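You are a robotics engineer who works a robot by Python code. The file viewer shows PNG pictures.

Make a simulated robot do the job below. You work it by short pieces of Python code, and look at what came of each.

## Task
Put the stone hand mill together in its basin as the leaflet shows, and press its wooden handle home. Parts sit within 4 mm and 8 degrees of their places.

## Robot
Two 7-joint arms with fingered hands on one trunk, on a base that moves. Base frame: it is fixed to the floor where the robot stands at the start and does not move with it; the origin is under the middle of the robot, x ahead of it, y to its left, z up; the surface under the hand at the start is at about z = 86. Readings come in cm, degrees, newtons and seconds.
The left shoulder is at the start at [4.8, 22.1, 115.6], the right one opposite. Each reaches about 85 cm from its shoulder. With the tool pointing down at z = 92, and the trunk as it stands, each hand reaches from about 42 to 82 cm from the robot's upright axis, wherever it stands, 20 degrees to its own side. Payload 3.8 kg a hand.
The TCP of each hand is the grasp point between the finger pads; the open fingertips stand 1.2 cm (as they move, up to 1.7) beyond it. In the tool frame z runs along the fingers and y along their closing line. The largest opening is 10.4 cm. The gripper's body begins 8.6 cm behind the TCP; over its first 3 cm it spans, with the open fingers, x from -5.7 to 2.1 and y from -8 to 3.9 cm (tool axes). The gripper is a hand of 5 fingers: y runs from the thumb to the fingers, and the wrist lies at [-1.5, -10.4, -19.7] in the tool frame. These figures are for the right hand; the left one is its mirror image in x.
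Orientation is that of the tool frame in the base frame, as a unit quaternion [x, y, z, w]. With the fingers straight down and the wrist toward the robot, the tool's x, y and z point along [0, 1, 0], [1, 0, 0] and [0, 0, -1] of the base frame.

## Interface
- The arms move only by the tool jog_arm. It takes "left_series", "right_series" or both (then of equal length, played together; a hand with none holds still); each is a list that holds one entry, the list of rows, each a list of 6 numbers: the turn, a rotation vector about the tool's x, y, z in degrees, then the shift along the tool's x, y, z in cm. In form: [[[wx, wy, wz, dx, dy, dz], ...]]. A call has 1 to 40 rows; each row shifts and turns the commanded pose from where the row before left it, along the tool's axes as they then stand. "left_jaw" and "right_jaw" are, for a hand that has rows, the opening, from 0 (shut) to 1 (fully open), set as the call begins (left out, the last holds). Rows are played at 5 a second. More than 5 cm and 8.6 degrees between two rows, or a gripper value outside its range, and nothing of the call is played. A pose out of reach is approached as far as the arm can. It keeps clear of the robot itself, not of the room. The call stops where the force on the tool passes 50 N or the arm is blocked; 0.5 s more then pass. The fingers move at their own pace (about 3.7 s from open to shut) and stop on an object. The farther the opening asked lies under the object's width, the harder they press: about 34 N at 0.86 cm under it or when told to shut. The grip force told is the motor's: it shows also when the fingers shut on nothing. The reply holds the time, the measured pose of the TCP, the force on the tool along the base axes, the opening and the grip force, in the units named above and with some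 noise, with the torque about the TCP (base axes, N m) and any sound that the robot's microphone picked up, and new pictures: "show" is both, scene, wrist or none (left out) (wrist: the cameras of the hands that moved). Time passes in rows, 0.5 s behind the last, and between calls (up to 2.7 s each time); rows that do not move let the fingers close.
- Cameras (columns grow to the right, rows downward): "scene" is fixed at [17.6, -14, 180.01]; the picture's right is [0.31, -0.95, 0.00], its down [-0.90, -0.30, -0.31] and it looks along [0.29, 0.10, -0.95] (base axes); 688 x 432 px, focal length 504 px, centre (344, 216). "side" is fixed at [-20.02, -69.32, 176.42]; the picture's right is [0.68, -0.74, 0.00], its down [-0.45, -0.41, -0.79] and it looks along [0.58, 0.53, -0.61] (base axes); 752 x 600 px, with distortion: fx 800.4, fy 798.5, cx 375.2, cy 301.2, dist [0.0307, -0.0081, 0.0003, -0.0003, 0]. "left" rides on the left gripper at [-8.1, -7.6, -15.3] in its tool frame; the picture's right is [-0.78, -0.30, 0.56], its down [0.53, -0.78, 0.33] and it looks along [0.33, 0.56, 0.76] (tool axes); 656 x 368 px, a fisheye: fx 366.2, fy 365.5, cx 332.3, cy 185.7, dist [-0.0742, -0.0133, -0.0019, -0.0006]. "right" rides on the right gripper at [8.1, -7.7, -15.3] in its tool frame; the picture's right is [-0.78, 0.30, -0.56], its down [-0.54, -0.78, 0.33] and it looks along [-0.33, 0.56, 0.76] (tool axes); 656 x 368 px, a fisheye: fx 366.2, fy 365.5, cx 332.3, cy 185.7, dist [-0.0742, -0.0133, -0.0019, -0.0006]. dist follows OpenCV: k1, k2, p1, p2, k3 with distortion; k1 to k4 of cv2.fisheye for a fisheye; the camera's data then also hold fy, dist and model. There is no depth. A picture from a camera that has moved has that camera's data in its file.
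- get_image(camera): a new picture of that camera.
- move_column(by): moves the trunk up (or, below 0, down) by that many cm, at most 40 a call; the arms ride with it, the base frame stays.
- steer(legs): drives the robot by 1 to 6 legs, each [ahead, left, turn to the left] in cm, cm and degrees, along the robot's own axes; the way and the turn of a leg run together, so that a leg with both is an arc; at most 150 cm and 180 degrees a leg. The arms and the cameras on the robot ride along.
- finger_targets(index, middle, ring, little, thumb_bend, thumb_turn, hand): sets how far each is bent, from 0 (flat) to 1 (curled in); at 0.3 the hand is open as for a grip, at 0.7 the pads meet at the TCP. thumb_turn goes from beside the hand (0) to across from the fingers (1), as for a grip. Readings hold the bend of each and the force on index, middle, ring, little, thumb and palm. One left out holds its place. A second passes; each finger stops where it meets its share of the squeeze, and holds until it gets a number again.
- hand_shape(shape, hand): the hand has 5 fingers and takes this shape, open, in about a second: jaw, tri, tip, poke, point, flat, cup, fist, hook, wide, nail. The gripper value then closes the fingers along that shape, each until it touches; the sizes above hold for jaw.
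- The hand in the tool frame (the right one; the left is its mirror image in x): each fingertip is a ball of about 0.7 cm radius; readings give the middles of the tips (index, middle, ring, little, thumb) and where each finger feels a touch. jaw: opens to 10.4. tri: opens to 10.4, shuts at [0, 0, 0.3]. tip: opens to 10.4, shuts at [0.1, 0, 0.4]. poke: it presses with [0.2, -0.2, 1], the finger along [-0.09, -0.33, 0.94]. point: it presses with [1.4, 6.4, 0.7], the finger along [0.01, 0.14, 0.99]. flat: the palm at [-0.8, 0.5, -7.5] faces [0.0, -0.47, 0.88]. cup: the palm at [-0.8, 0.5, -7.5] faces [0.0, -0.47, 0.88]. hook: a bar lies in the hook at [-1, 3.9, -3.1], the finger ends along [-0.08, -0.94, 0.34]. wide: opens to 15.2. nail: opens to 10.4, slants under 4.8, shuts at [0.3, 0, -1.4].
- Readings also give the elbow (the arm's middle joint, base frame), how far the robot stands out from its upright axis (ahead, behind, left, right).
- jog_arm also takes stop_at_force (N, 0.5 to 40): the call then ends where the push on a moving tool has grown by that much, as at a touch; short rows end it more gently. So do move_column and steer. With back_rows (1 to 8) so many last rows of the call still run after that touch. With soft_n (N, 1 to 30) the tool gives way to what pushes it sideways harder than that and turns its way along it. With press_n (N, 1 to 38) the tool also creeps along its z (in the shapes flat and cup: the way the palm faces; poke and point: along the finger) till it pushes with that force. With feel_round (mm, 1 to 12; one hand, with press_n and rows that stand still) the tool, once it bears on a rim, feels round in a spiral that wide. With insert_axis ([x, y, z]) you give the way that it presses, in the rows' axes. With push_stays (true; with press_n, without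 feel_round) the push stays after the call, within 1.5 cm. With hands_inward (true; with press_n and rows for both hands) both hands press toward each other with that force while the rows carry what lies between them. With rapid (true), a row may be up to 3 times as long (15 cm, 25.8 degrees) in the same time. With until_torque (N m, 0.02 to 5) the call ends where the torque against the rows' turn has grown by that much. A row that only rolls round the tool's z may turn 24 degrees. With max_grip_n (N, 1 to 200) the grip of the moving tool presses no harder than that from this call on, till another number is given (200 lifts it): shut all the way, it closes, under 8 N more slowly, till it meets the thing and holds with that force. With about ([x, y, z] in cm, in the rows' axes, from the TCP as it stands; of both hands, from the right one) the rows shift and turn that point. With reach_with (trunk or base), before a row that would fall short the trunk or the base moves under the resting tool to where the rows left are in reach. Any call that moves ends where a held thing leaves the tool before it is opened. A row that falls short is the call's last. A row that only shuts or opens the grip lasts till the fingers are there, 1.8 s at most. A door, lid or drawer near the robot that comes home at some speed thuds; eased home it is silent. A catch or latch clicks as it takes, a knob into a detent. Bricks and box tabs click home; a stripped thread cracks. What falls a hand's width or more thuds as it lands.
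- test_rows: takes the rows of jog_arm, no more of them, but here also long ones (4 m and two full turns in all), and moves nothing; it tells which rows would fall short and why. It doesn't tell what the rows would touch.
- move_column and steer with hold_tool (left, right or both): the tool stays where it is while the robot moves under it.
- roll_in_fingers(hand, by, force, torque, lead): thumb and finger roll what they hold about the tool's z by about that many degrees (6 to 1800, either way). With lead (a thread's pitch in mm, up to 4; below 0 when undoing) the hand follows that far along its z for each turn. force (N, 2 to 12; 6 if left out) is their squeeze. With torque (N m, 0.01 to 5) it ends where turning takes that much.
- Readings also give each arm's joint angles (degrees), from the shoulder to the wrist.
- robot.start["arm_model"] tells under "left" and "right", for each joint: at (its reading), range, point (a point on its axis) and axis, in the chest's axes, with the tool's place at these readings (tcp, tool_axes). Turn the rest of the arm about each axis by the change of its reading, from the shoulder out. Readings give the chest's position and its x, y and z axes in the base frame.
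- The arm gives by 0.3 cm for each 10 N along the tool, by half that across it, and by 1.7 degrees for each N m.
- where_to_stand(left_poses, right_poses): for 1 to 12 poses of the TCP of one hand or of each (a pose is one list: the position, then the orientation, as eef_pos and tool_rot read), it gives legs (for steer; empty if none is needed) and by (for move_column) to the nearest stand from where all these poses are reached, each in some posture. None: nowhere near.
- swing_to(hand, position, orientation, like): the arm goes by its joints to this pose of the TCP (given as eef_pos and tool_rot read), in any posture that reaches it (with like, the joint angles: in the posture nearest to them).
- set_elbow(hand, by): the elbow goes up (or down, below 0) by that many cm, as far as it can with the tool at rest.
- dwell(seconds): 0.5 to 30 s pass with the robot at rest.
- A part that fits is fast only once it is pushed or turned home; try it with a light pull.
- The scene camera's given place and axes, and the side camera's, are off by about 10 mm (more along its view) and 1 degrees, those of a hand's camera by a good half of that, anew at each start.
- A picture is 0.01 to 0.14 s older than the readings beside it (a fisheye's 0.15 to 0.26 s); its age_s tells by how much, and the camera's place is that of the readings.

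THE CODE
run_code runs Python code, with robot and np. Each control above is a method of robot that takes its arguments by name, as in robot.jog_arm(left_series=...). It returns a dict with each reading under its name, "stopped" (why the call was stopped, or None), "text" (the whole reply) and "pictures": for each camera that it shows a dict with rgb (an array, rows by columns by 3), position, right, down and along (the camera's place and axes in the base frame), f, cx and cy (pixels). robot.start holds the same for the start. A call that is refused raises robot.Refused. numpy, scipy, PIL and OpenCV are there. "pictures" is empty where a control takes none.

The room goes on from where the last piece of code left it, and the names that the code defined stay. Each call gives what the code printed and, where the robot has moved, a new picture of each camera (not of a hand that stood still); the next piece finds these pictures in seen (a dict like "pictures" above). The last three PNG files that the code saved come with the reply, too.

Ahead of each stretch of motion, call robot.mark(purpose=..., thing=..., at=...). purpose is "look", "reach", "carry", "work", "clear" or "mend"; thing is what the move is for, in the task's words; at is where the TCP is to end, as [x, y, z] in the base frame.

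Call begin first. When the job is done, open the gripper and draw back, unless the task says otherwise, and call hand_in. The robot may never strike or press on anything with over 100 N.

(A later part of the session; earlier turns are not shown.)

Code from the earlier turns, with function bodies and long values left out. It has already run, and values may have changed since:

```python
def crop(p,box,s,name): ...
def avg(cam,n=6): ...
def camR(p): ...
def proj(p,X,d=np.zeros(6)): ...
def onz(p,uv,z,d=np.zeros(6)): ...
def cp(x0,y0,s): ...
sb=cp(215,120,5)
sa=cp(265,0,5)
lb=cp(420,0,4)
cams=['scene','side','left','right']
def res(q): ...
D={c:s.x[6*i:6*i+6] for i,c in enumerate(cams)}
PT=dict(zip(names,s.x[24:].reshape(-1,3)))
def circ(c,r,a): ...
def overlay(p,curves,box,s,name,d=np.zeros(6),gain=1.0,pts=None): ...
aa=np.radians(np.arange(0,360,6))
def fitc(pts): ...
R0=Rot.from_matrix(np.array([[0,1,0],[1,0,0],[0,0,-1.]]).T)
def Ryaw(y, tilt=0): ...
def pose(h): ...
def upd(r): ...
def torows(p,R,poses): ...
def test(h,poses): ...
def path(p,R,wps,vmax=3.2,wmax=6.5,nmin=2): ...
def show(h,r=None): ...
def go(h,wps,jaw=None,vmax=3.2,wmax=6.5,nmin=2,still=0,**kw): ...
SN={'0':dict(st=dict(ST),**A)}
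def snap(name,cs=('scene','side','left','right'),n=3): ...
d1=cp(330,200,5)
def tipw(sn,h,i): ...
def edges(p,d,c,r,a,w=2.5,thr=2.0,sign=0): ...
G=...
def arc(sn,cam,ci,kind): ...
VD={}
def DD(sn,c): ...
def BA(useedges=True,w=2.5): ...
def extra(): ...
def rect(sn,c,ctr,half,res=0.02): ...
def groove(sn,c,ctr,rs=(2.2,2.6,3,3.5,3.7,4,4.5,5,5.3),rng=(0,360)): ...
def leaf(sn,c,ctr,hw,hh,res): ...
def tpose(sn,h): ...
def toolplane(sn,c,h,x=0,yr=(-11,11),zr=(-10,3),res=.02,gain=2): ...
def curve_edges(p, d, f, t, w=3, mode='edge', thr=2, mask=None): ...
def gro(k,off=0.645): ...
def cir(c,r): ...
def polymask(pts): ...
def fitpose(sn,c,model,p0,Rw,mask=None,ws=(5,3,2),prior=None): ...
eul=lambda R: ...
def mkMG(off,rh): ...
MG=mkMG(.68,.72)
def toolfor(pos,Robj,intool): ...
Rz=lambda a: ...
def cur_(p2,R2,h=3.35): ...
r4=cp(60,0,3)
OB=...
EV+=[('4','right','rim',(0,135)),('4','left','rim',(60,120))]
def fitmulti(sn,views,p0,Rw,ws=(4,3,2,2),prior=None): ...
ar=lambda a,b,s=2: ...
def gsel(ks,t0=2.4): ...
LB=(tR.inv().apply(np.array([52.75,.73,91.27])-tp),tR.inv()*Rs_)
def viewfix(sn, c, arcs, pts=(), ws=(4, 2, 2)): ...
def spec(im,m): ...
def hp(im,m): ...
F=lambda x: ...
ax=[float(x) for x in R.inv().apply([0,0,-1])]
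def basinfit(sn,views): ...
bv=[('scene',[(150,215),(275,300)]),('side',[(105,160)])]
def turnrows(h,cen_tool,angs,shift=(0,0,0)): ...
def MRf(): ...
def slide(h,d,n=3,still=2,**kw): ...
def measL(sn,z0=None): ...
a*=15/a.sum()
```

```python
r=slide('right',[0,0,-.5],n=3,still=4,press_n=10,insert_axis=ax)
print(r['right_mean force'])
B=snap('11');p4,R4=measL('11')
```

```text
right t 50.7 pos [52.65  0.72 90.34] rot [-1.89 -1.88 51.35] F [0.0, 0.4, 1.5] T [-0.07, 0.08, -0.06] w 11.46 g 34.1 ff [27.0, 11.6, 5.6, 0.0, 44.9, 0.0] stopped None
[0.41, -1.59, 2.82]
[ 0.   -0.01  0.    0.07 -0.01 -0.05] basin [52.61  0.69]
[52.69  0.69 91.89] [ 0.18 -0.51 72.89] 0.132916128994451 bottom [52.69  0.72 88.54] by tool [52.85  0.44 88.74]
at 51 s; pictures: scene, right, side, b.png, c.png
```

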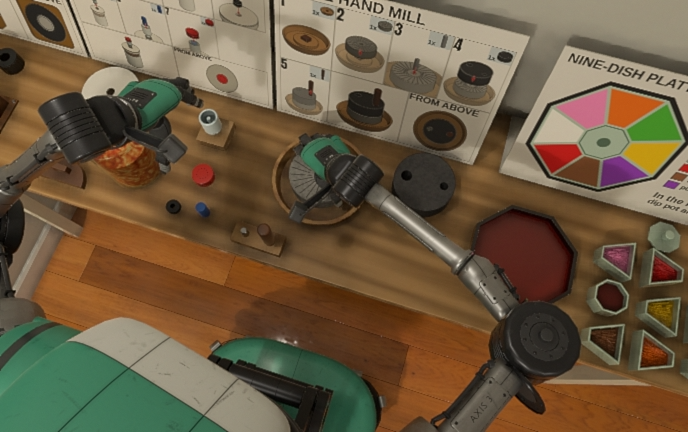

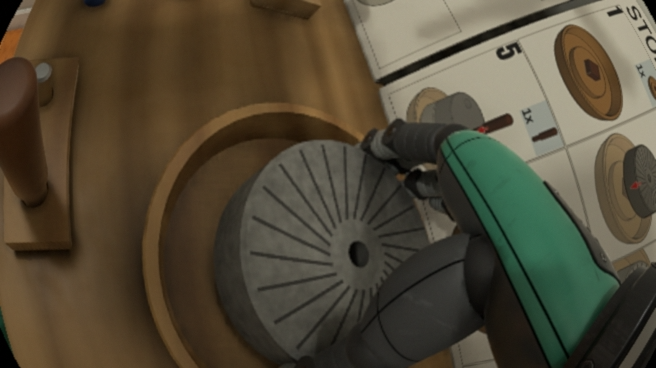

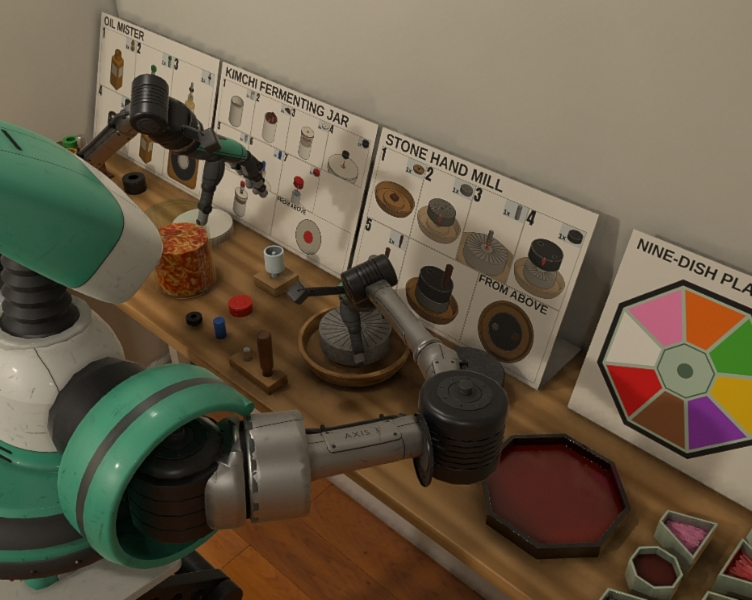

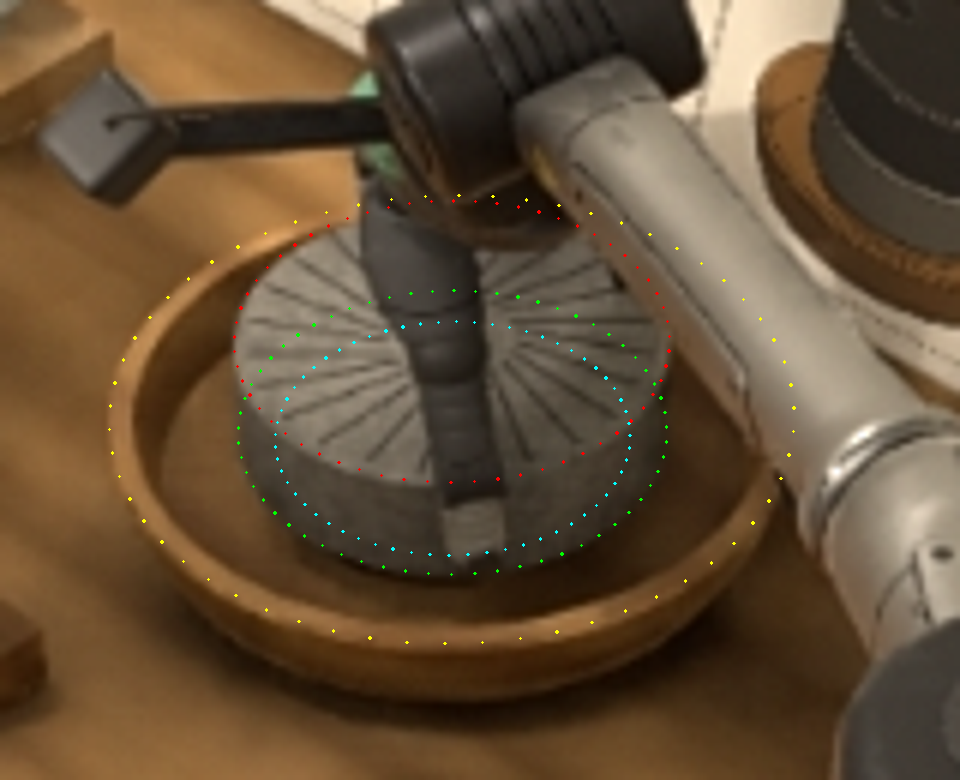

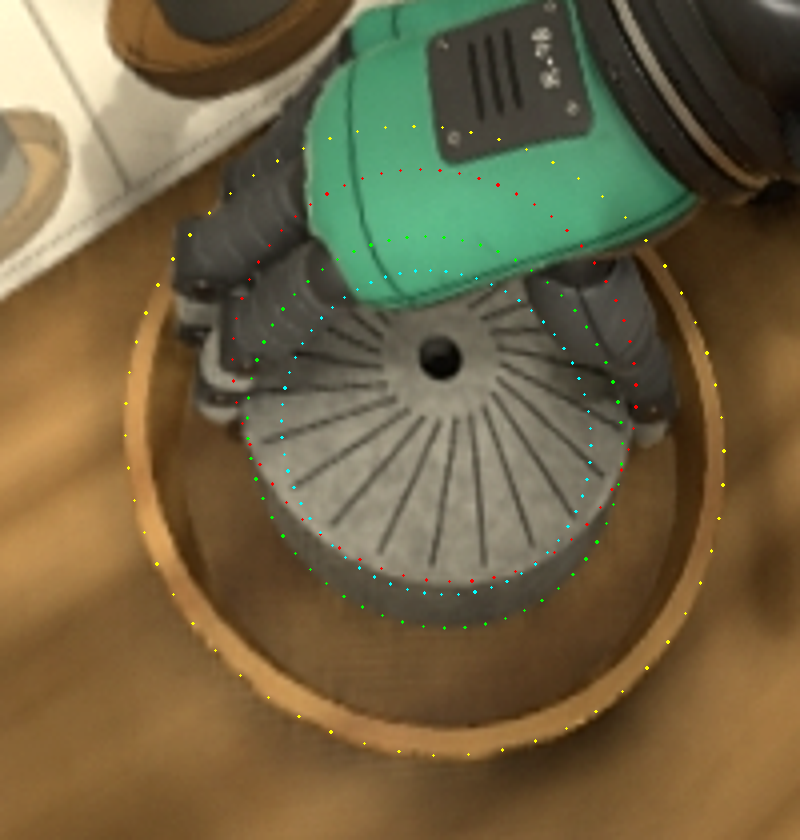

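```python
p,R=pose('right')
Ru=Ryaw(28)
pu=np.array([G['ux'],G['uy'],96.])+Ru.apply([0.45,-0.15,0])
wp=[(p+[0,0,2.2],R),(p+[.3,-2.5,5.2],Ryaw(48)),(pu,Ru)]
print(test('right',path(p,R,wp)+[(pu-[0,0,7.6],Ru)]))
robot.mark(purpose='clear',thing='lower stone',at=[float(x) for x in pu])
r=upd(robot.jog_arm(right_series=[[[0.]*6]],right_jaw=0.89));show('right');print(r['right_fingertips'])
if r['right_width']>13:
    r=go('right',wp)
B=snap('12')
overlay(SN['10']['right'],[],(0,40,130,270),5,'a.png',gain=1.8)
overlay(SN['10']['right'],[],(300,0,656,250),4,'b.png',gain=1.6)
overlay(B['side'],[],(220,315,300,400),12,'c.png',gain=1.8)
```

```text
every row is in reach
right fingertips at the last pose, as now bent (base frame): [[62.8, -14.6, 88.1], [63.5, -16.3, 87.8], [64.0, -17.8, 87.9], [64.4, -19.4, 89.9], [51.7, -21.3, 87.9]]
right t 54.2 pos [52.62  0.69 90.42] rot [-1.81 -2.46 51.36] F [-0.5, 0.1, -0.3] T [-0.03, -0.01, -0.01] w 13.46 g 0.0 ff [0.0, 0.1, 0.0, 0.1, 0.0, 0.0] stopped None
[[0.65, 7.36, -0.68], [-1.14, 7.47, -0.64], [-2.71, 7.47, -1.06], [-4.43, 7.02, -3.12], [0.0, -7.56, -0.68]]
right t 56.9 pos [ 57.39 -18.21  95.58] rot [ 0.2   0.12 28.31] F [0.3, -0.3, 0.8] T [-0.02, -0.01, 0.0] w 13.46 g 0.1 ff [0.0, 0.0, 0.0, 0.0, 0.0, 0.0] stopped None
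at 57 s; pictures: scene, right, side, a.png, b.png, c.png
```

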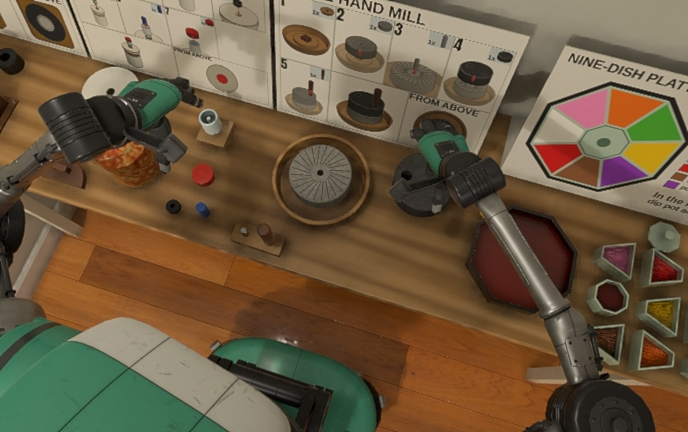

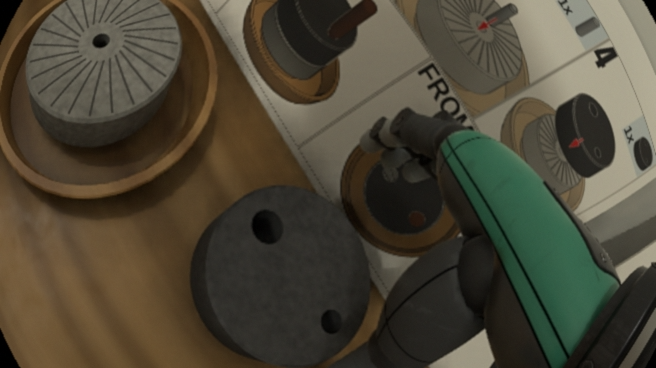

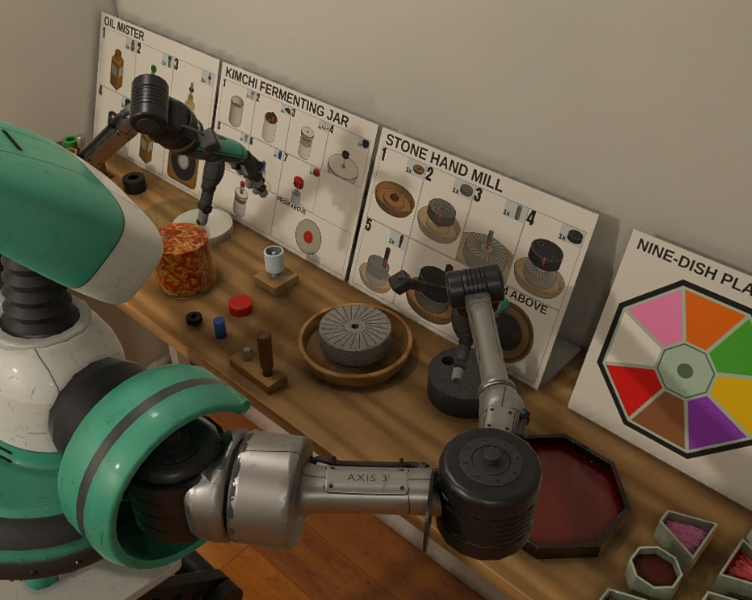

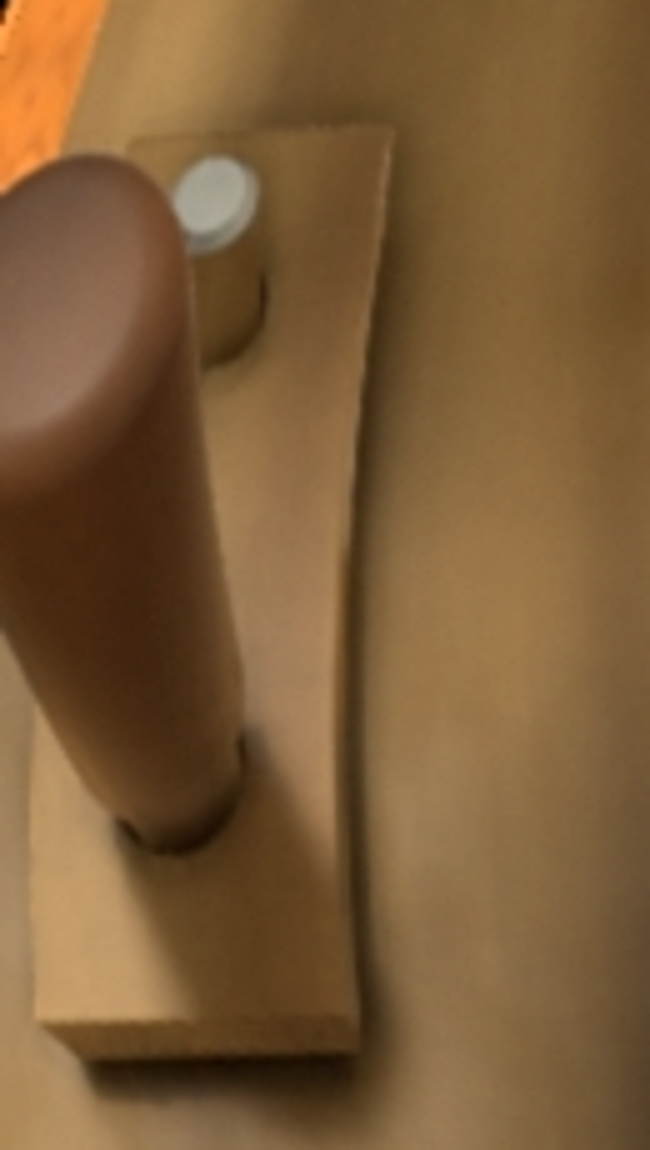

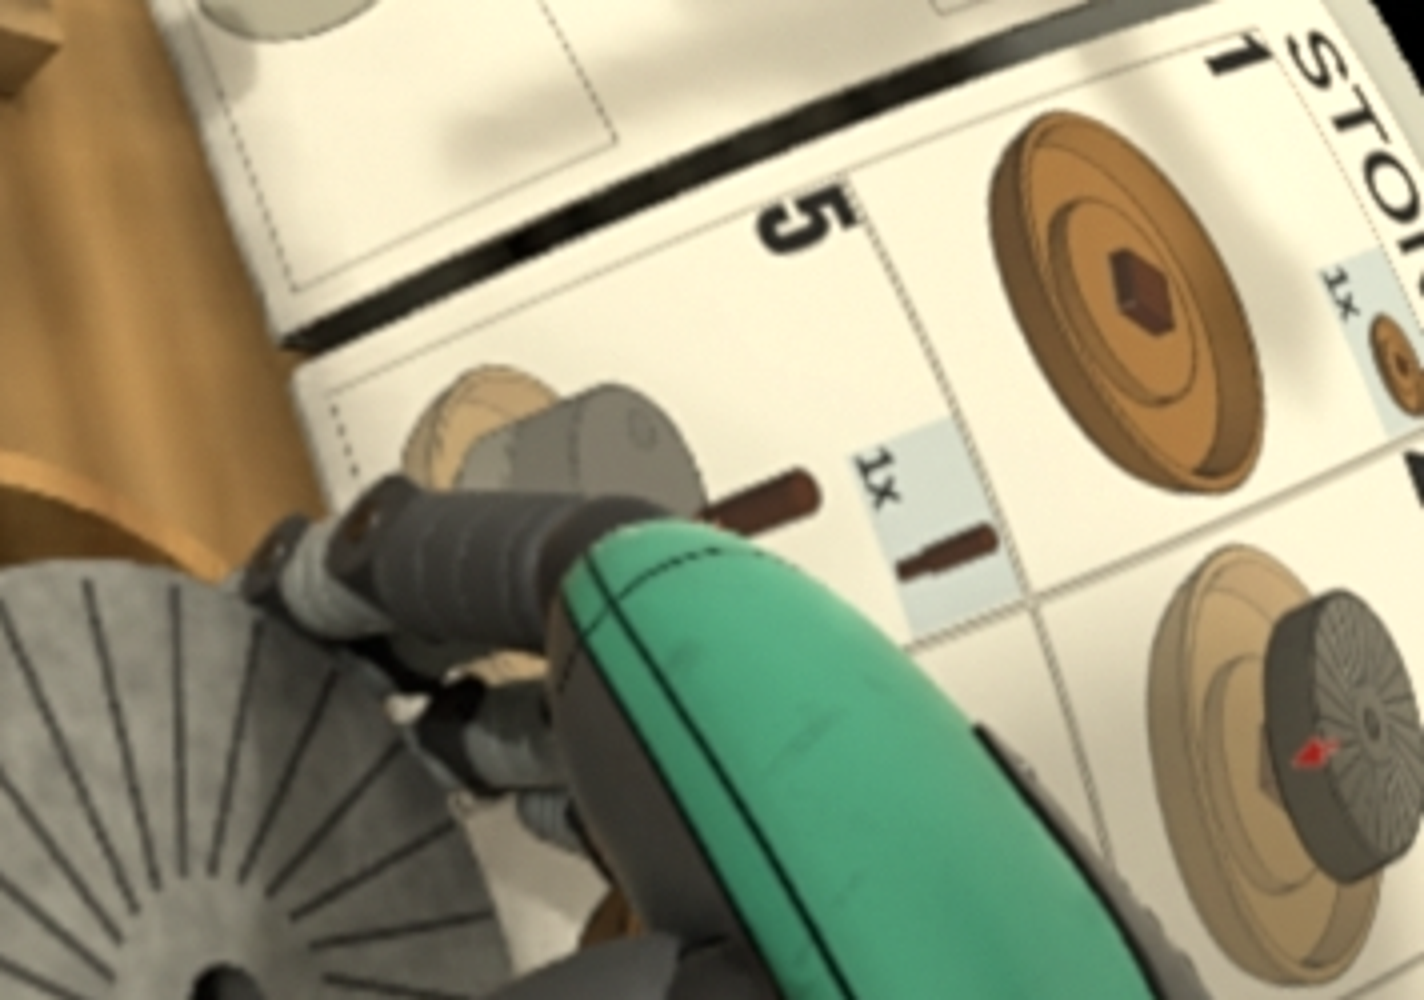

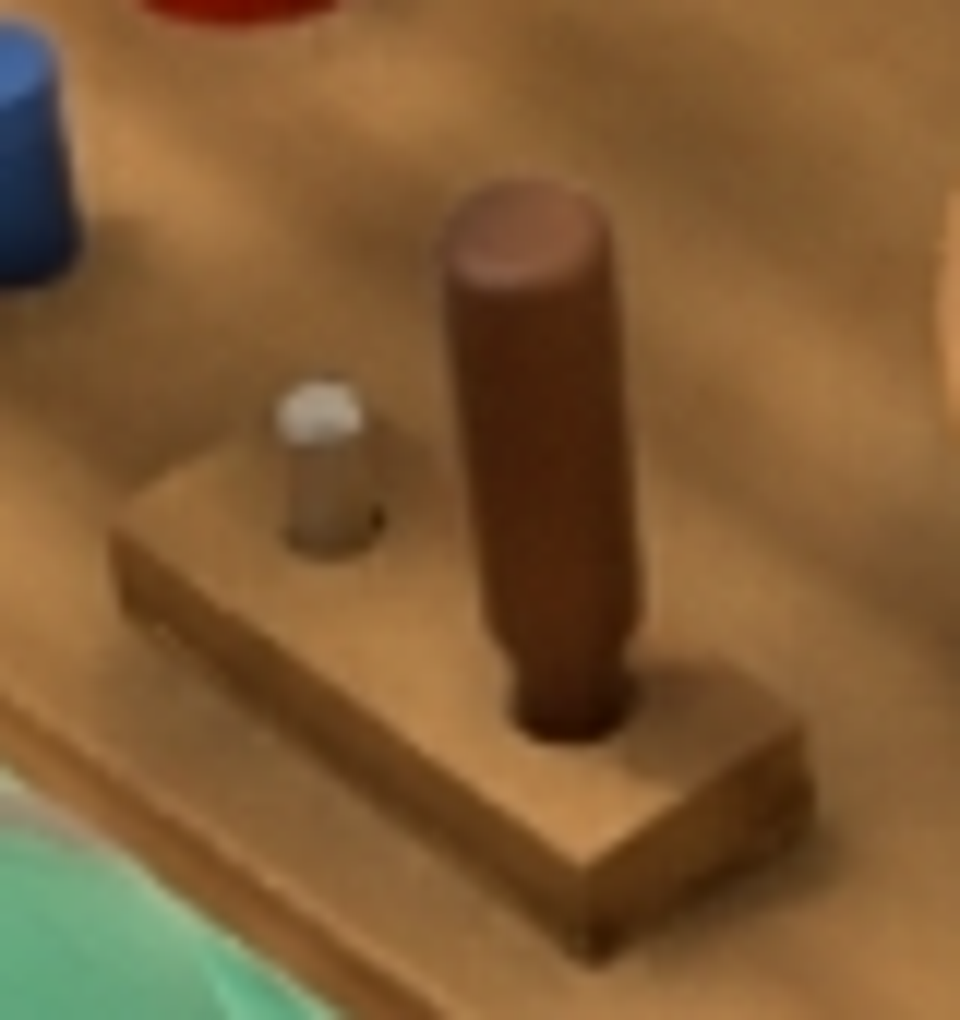

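```python
ra=cp(0,40,5);rb=cp(300,0,4);d12=cp(220,315,12)
OB+=[('pin','10','right',ra(213,197)),('blk2','10','right',ra(36,1021)),('blk3','10','right',ra(356,1015)),('blk3','12','side',d12(806,718)),('blk4','10','right',ra(394,126)),('blk4','0','left',lb(430,1245)),('blk4','0','scene',sb(111,509)),
('a2','10','right',rb(1311,755)),('l0','10','right',rb(328,393)),('l0','4','right',r4(199,175)),('l0','7','right',r4(702,139)),('l0','9','right',r4(834,205)),('l0','0','left',lb(26,513)),('l0','1','side',d1(112,411)),
('x1','10','right',rb(1031,603)),('x1','7','right',r4(1315,162)),('x1','9','right',r4(1400,299)),('x1','1','side',d1(396,186)),('x1','0','scene',sa(332,353)),
('feed','12','right',np.array([267.5,227])),('hh','12','right',np.array([331,321.7])),('a3','12','right',np.array([483.5,26.5]))]
for n in ['blk3','blk4']:PT[n]=PT['blk2']+[4,0,0]
PT['l0']=PT['leafBL'].copy();PT['x1']=PT['a2'].copy()
EV+=[('7','right','rim',(45,180)),('9','right','rim',(60,195)),('10','right','rim',(75,210)),('12','right','ut',(-20,100)),('12','right','ub','near'),('12','right','rim',(160,350)),('12','left','rim',(30,270))]
print(np.round(BA(w=4)[0][-1]));print(BA(w=2)[-7:]);print(D)
for k,v in VD.items():print(k,v)
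print({k:round(float(v),2) for k,v in G.items()});print({k:PT[k] for k in ['pin','htop','blk1','blk2','blk3','blk4','feed','hh']})
p5,R5,e,Es=fitmulti('12',[(c,MG[:25],None) for c in cams],p4,R4,(3,2,1.5));print('lower stone',p5,eul(R5),e)
for y in [-20,-25,-30,-35]:
    print(y,test('left',[([37.9,11.1,96],Ryaw(y)),([37.9,11.1,89.6],Ryaw(y)),([37.9,11.1,98],Ryaw(y)),([52.7,.7,98],Ryaw(y)),([52.7,.7,93],Ryaw(y))])[:200])
```

```text
0.0
[('7', 'right', 'rim', 23, 0.46), ('9', 'right', 'rim', 23, 0.39), ('10', 'right', 'rim', 23, 0.26), ('12', 'right', 'ut', 23, 0.29), ('12', 'right', 'ub', 20, 0.07), ('12', 'right', 'rim', 27, 0.37), ('12', 'left', 'rim', 47, 0.22)]
{'scene': array([ 1.29, -0.46, -0.22,  0.3 ,  0.11,  1.01]), 'side': array([-0.09, -0.25, -0.47, -0.41,  0.49,  0.06]), 'left': array([-0.2 , -0.23,  1.13,  0.68, -0.01, -0.82]), 'right': array([-0.2 , -0.34,  0.79, -0.41,  0.61, -0.7 ])}
('0', 'left') [ 0.02  0.04 -0.01 -0.13  0.07  0.04]
('0', 'right') [ 0.01  0.01  0.02 -0.05  0.01 -0.01]
('1', 'right') [ 0.04 -0.01 -0.03  0.32  0.23 -0.  ]
('3', 'right') [-0.    0.03  0.03 -0.02 -0.08 -0.02]
('4', 'left') [-0.02 -0.02  0.    0.1  -0.06 -0.03]
('4', 'right') [-0.05 -0.02  0.    0.05 -0.04 -0.15]
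('5', 'right') [ 0.01 -0.05  0.18  0.1   0.01 -0.03]
('5', 'left') [-0.01 -0.02  0.    0.14 -0.09 -0.1 ]
('6', 'right') [-0.01 -0.14  0.1   0.12 -0.07 -0.02]
('6', 'left') [-0.   -0.01  0.    0.04 -0.   -0.03]
('7', 'right') [ 0.01  0.05  0.02 -0.11  0.02  0.07]
('7', 'left') [ 0.01 -0.02 -0.    0.1   0.09 -0.05]
('8', 'right') [-0.05 -0.06 -0.    0.11 -0.52  0.02]
('8', 'left') [ 0.01 -0.02 -0.01  0.1   0.1  -0.05]
('9', 'right') [-0.02  0.   -0.01 -0.02 -0.01  0.01]
('9', 'left') [ 0.   -0.01 -0.    0.04  0.03 -0.03]
('10', 'left') [-0.01 -0.01  0.01  0.05 -0.05 -0.05]
('11', 'left') [ 0.   -0.01  0.    0.07 -0.01 -0.05]
('10', 'right') [ 0.07 -0.01 -0.04  0.07  0.05 -0.04]
('12', 'left') [ 0.   -0.01  0.01  0.02 -0.   -0.02]
('12', 'right') [-0.07 -0.08  0.01 -0.04 -0.04  0.08]
{'bx': 53.13, 'by': 0.72, 'zp': 87.93, 'rp': 4.97, 'zr': 88.97, 'rr': 9.56, 'lx': 42.68, 'ly': -19.84, 'zl': 89.36, 'rs': 5.94, 'ux': 57.83, 'uy': -18.81, 'zu': 90.28, 'zt': 86.0, 'ru': 6.0, 'rub': 6.0, 'rlb': 6.0}
{'pin': array([38.42, 11.18, 89.83]), 'htop': array([38.24,  6.1 , 96.03]), 'blk1': array([36.49, 13.46, 87.51]), 'blk2': array([36.21,  3.68, 87.59]), 'blk3': array([40.31,  3.58, 87.63]), 'blk4': array([40.36, 13.57, 87.75]), 'feed': array([ 57.92, -15.2 ,  90.32]), 'hh': array([ 57.83, -22.62,  90.38])}
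lower stone [53.12  0.71 91.66] [ 0.06 -0.01 73.13] 0.25026752103440614
-20 left hand would fall short: row 1, 3 (row 1: joint 4 at its end (1 is at the shoulder); short by 1.2 cm and 1.0 degrees; another posture of the arm reaches the last pose; with reach_with the robot loo
-25 every row is in reach
left fingertips at the last pose, as now bent (base frame): [[57.7, -2.4, 92.8], [58.5, -0.9, 92.7], [59.3, 0.6, 93.1], [59.6, 2.1, 95.0], [47.3, 3.1, 92.9]]
-30 every row is in reach
left fingertips at the last pose, as now bent (base frame): [[57.4, -2.8, 92.8], [58.3, -1.4, 92.7], [59.3, 0.1, 93.1], [59.7, 1.5, 95.0], [47.5, 3.6, 92.9]]
-35 every row is in reach
left fingertips at the last pose, as now bent (base frame): [[57.1, -3.2, 92.8], [58.1, -1.8, 92.7], [59.2, -0.5, 93.1], [59.8, 0.9, 95.0], [47.8, 4.0, 92.9]]
at 57 s; pictures: scene, side
```

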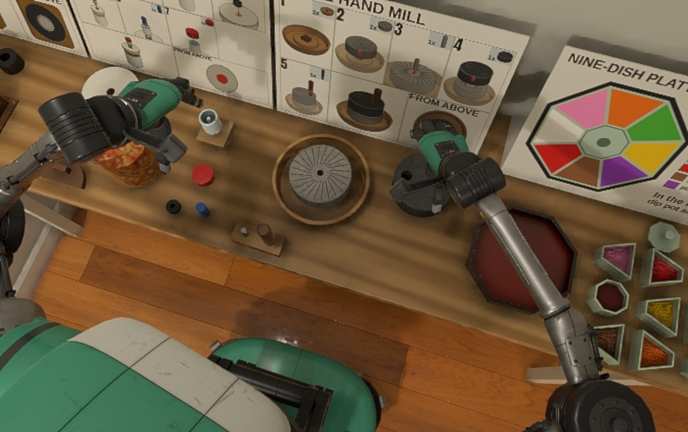

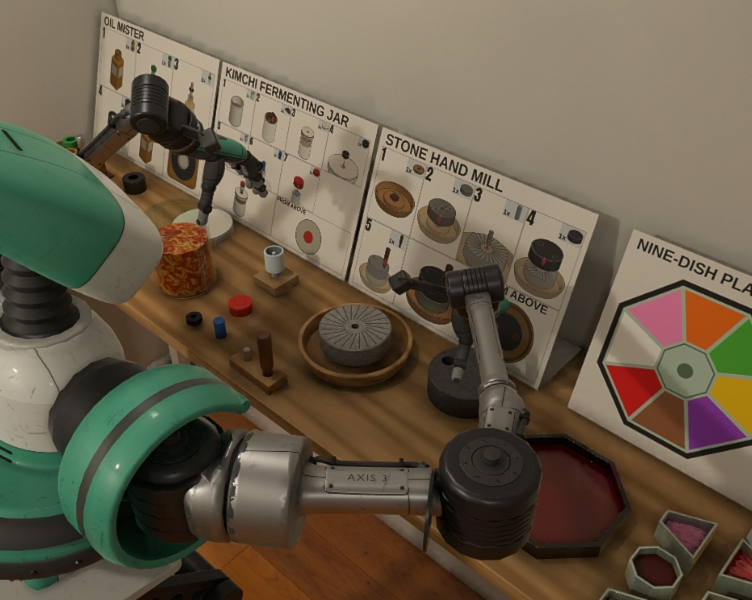

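```python
Rp=Ryaw(-30)
pp_=np.array([38.4,11.18,93.5])-Rp.apply([.22,0,0])
robot.mark(purpose='reach',thing='pivot pin',at=[float(pp_[0]),float(pp_[1]),89.4])
r=upd(robot.hand_shape(shape='tri',hand='left'));print(r['left_fingertips'])
r=go('left',[(pp_+[1,1.5,5.5],Ryaw(-28)),(pp_,Rp)],jaw=0.33);print(r['left_fingertips'],r['left_joint angles'])
B=snap('13')
overlay(B['left'],[np.array([tipw('13','left',i) for i in range(5)]),np.array([PT[k] for k in ['pin','htop','blk1','blk2','blk3','blk4','l0','l1']]+[p5]),circ(p5,6,aa)],(0,0,656,368),2.3,'a.png',DD('13','left'),1.8)
overlay(B['side'],[np.array([tipw('13','left',i) for i in range(5)])],(180,260,320,400),7,'b.png',DD('13','side'),1.8)
```

```text
[[-0.74, 5.82, 0.28], [0.97, 5.88, 0.36], [2.54, -0.69, -5.28], [3.52, -0.91, -5.75], [-0.01, -5.91, 0.16]]
left t 60.4 pos [38.11 10.92 93.53] rot [  0.16   0.04 -29.74] F [0.1, -0.5, -0.8] T [0.02, -0.04, -0.02] w 3.39 g 0.0 ff [0.0, 0.0, 0.1, 0.0, 0.0, 0.0] stopped None
[[-0.77, 2.4, 0.43], [0.9, 2.41, 0.35], [2.46, -0.72, -5.5], [3.82, -0.79, -6.19], [-0.01, -2.49, 0.38]] [46.8, 59.4, -44.5, 142.8, 50.9, -79.3, 39.8]
at 60 s; pictures: scene, left, side, a.png, b.png
```

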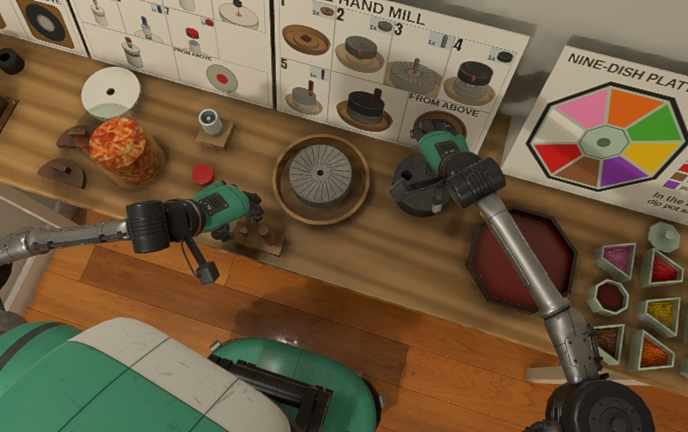

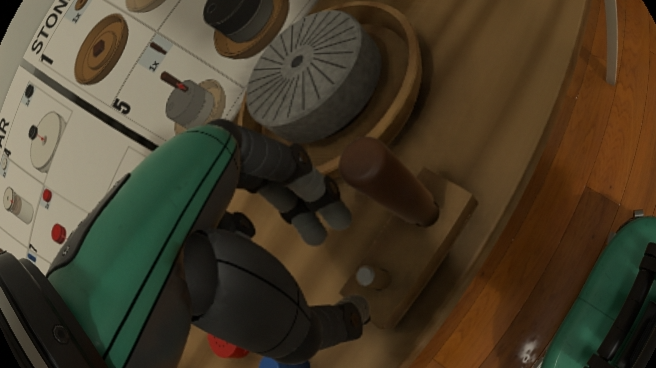

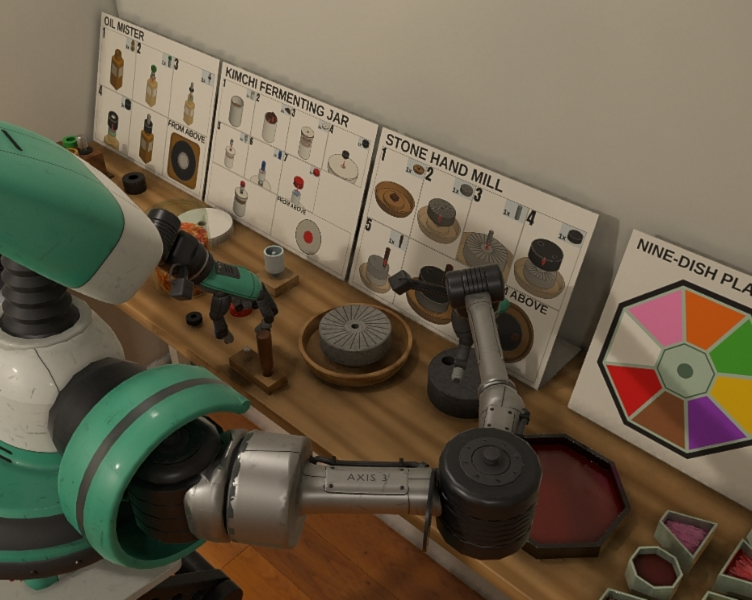

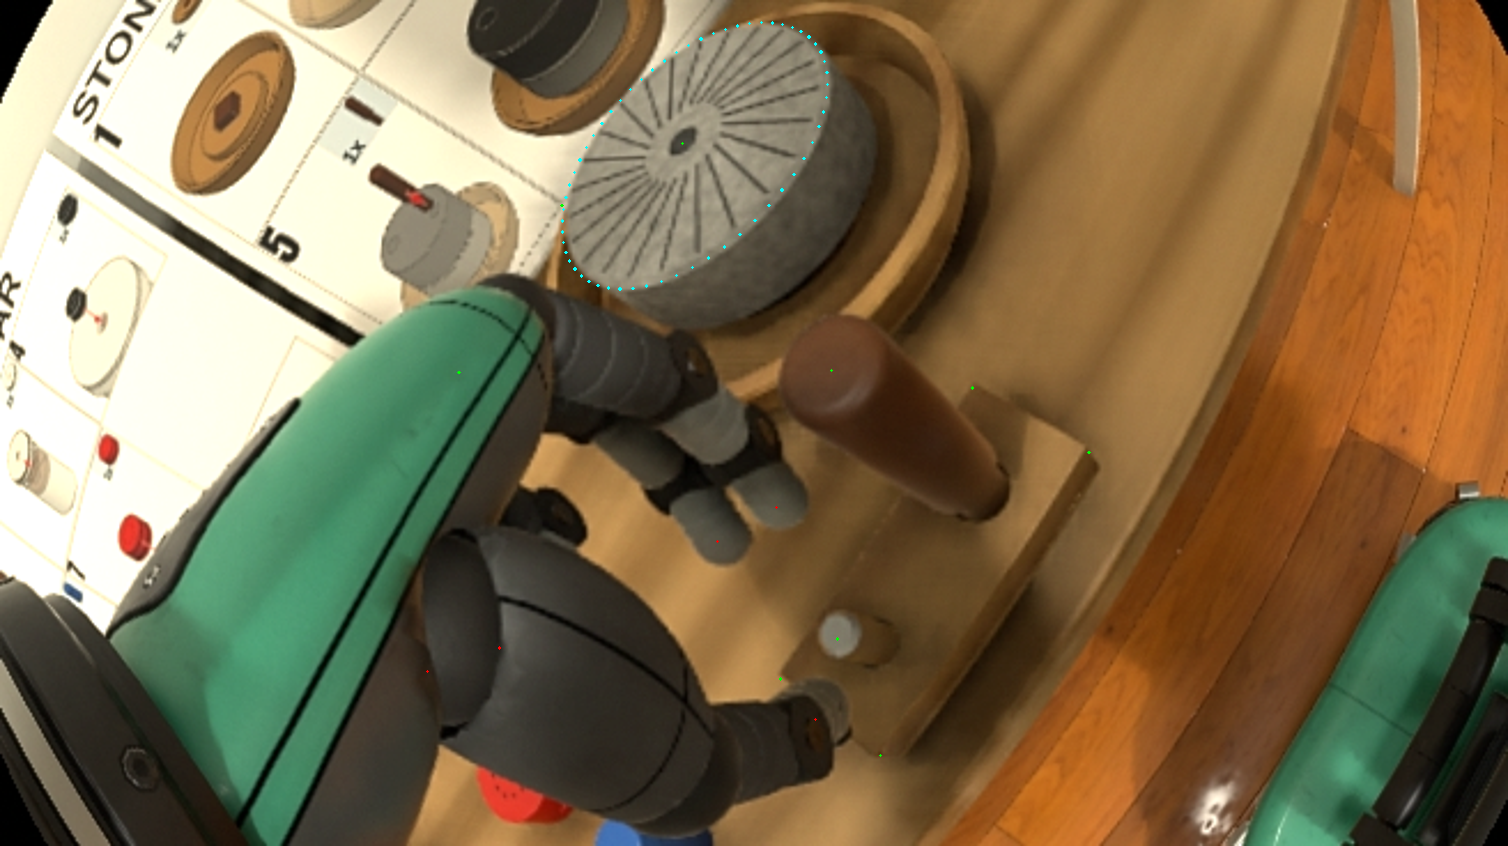

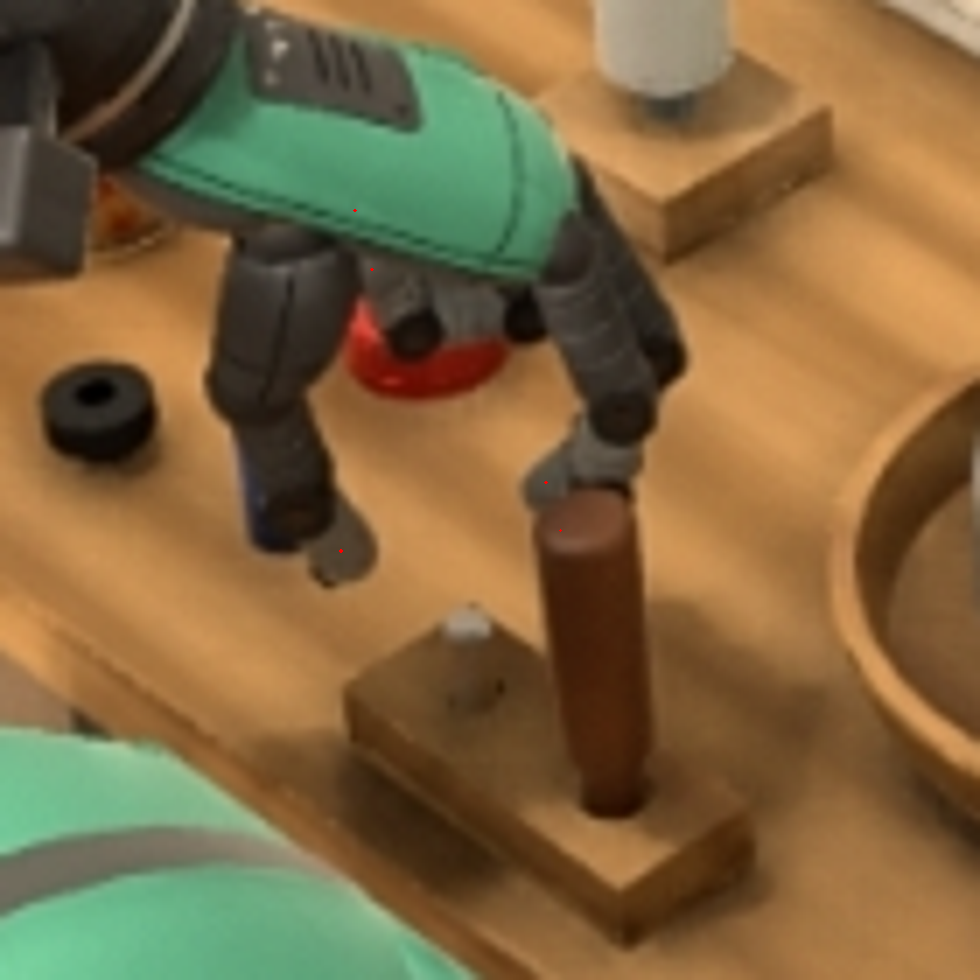

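```python
l13=cp(0,0,2.3)
OB+=[('pin','13','left',l13(839,633)),('htop','13','left',l13(832,364)),('blk2','13','left',l13(1090,450)),('blk3','13','left',l13(975,385)),('blk4','13','left',l13(782,671)),('x1','13','left',l13(358,73)),('l1','13','left',l13(562,202)),
('H','13','left',l13(683,140.5))]+[('H','12',c,proj(SN['12'][c],p5,DD('12',c))[0]) for c in cams]
PT['H']=p5.copy()
BA(w=2);print(D,VD[('13','left')]);print({k:PT[k] for k in ['pin','htop','H','blk2']},G['zt'])
pg=np.array([PT['pin'][0],PT['pin'][1],PT['pin'][2]-.45])-Rp.apply([.06,.1,0])
robot.mark(purpose='reach',thing='pivot pin',at=[float(x) for x in pg])
r=go('left',[(pg,Rp)],vmax=1.0,jaw=0.26);print(pg)
B=snap('14',('left','side'))
overlay(B['left'],[np.array([tipw('14','left',i) for i in range(5)]),np.array([PT[k] for k in ['pin','htop','blk1','blk2','blk3','blk4','l0','l1']])],(260,130,500,368),5,'a.png',DD('14','left'),2)
overlay(B['side'],[np.array([tipw('14','left',i) for i in range(5)])],(200,300,300,400),9,'b.png',DD('14','side'),2)
```

```text
{'scene': array([ 1.26, -0.47, -0.28,  0.3 ,  0.13,  0.9 ]), 'side': array([-0.03, -0.32, -0.51, -0.42,  0.45, -0.04]), 'left': array([-0.25, -0.22,  1.08,  0.56,  0.04, -0.9 ]), 'right': array([-0.17, -0.36,  0.73, -0.38,  0.62, -0.8 ])} [-0.01  0.02 -0.   -0.06  0.01  0.04]
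{'pin': array([38.39, 11.13, 89.91]), 'htop': array([38.23,  6.08, 96.12]), 'H': array([53.12,  0.73, 91.7 ]), 'blk2': array([36.19,  3.68, 87.6 ])} 86.08626649652582
left t 62.0 pos [38.47 11.2  89.52] rot [ -0.27  -0.24 -30.25] F [-1.0, -0.2, 0.5] T [-0.02, -0.02, 0.0] w 2.62 g 0.1 ff [0.1, 0.0, 0.0, 0.1, 0.0, 0.0] stopped None
[38.28 11.13 89.46]
at 62 s; pictures: scene, left, side, a.png, b.png
```

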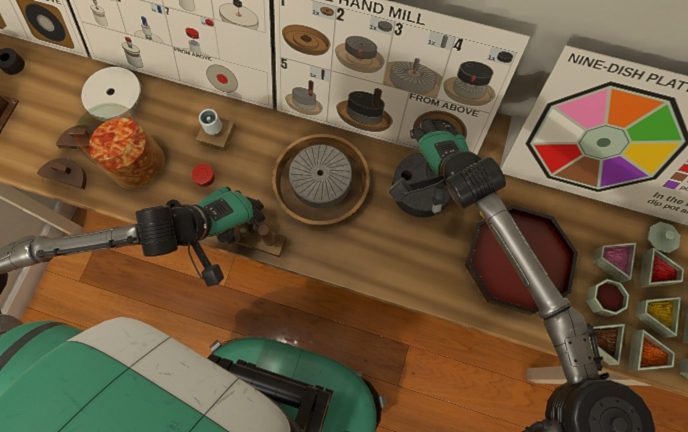

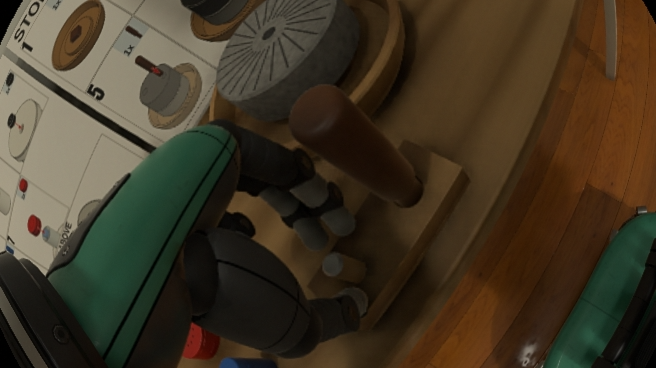

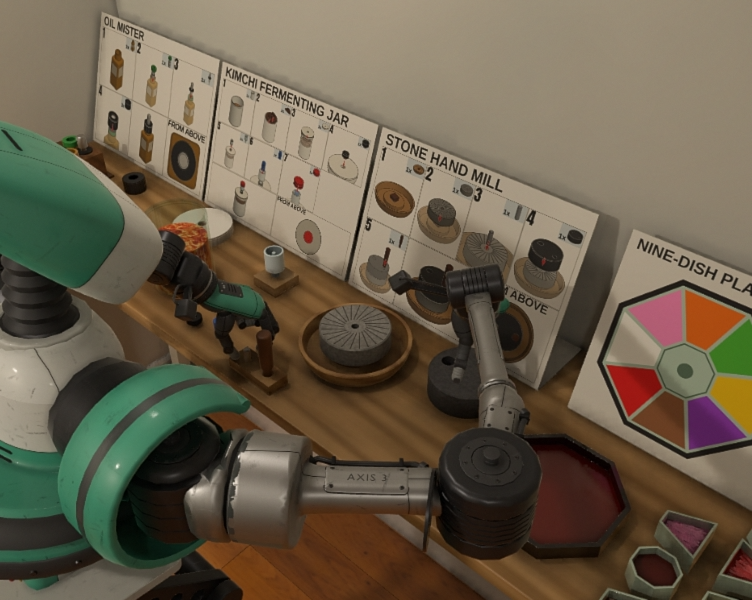

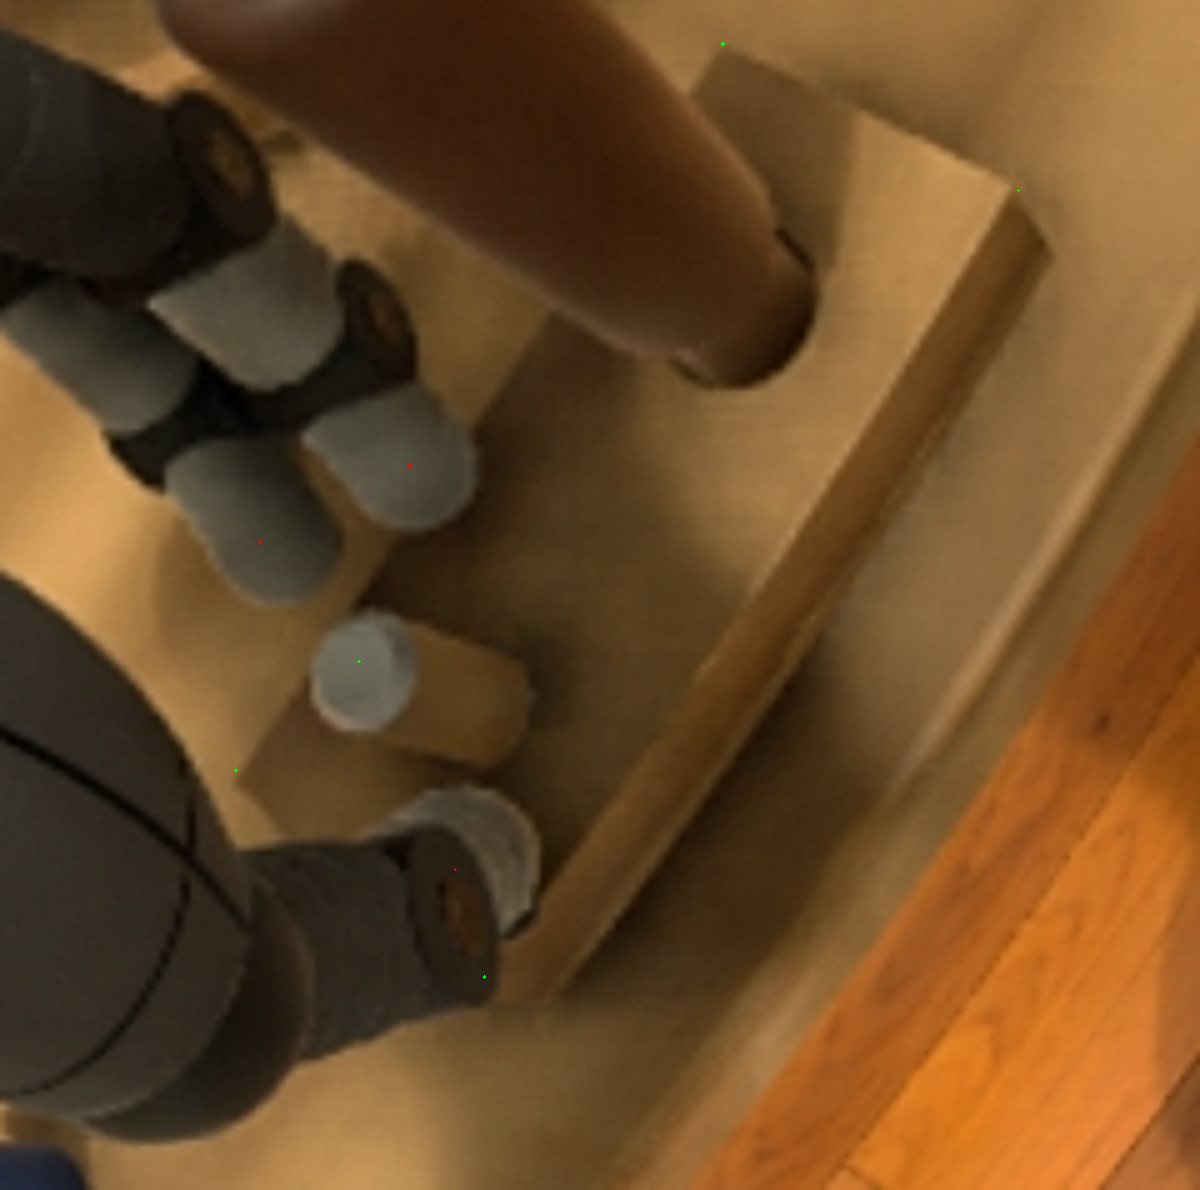

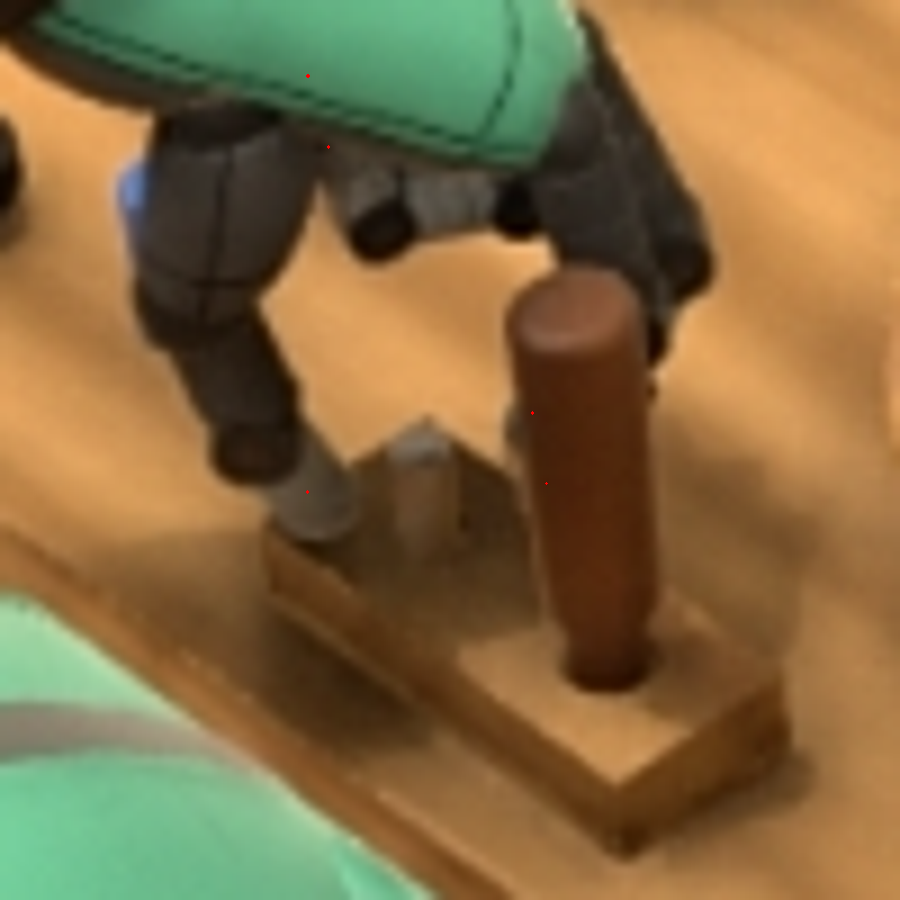

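```python
r=slide('left',[-.22,-.04,-.03],n=1,still=7,left_jaw=0.0,max_grip_n=10)
print(r['left_fingertips'],r.get('left_touch'))
B=snap('15',('left','side'))
overlay(B['left'],[np.array([tipw('15','left',i) for i in range(5)]),np.array([PT[k] for k in ['pin','htop','blk1','blk2','blk3','blk4','l0','l1']])],(260,130,500,368),5,'a.png',DD('15','left'),2)
```

```text
left t 64.0 pos [38.26 10.97 89.46] rot [ -0.27  -0.24 -30.25] F [0.1, 0.1, 0.2] T [0.01, -0.03, 0.01] w 0.45 g 7.3 ff [3.1, 3.9, 0.0, 0.0, 5.6, 0.0] stopped None
[[-0.91, 0.66, 0.41], [0.93, 1.04, 0.41], [2.5, -0.77, -6.22], [3.61, -0.72, -6.77], [0.03, -0.83, 0.15]] [[-0.42, 0.36, 0.47], [0.59, 0.8, 0.23], None, None, [-0.05, -0.4, 0.32]]
at 64 s; pictures: scene, left, side, a.png
```

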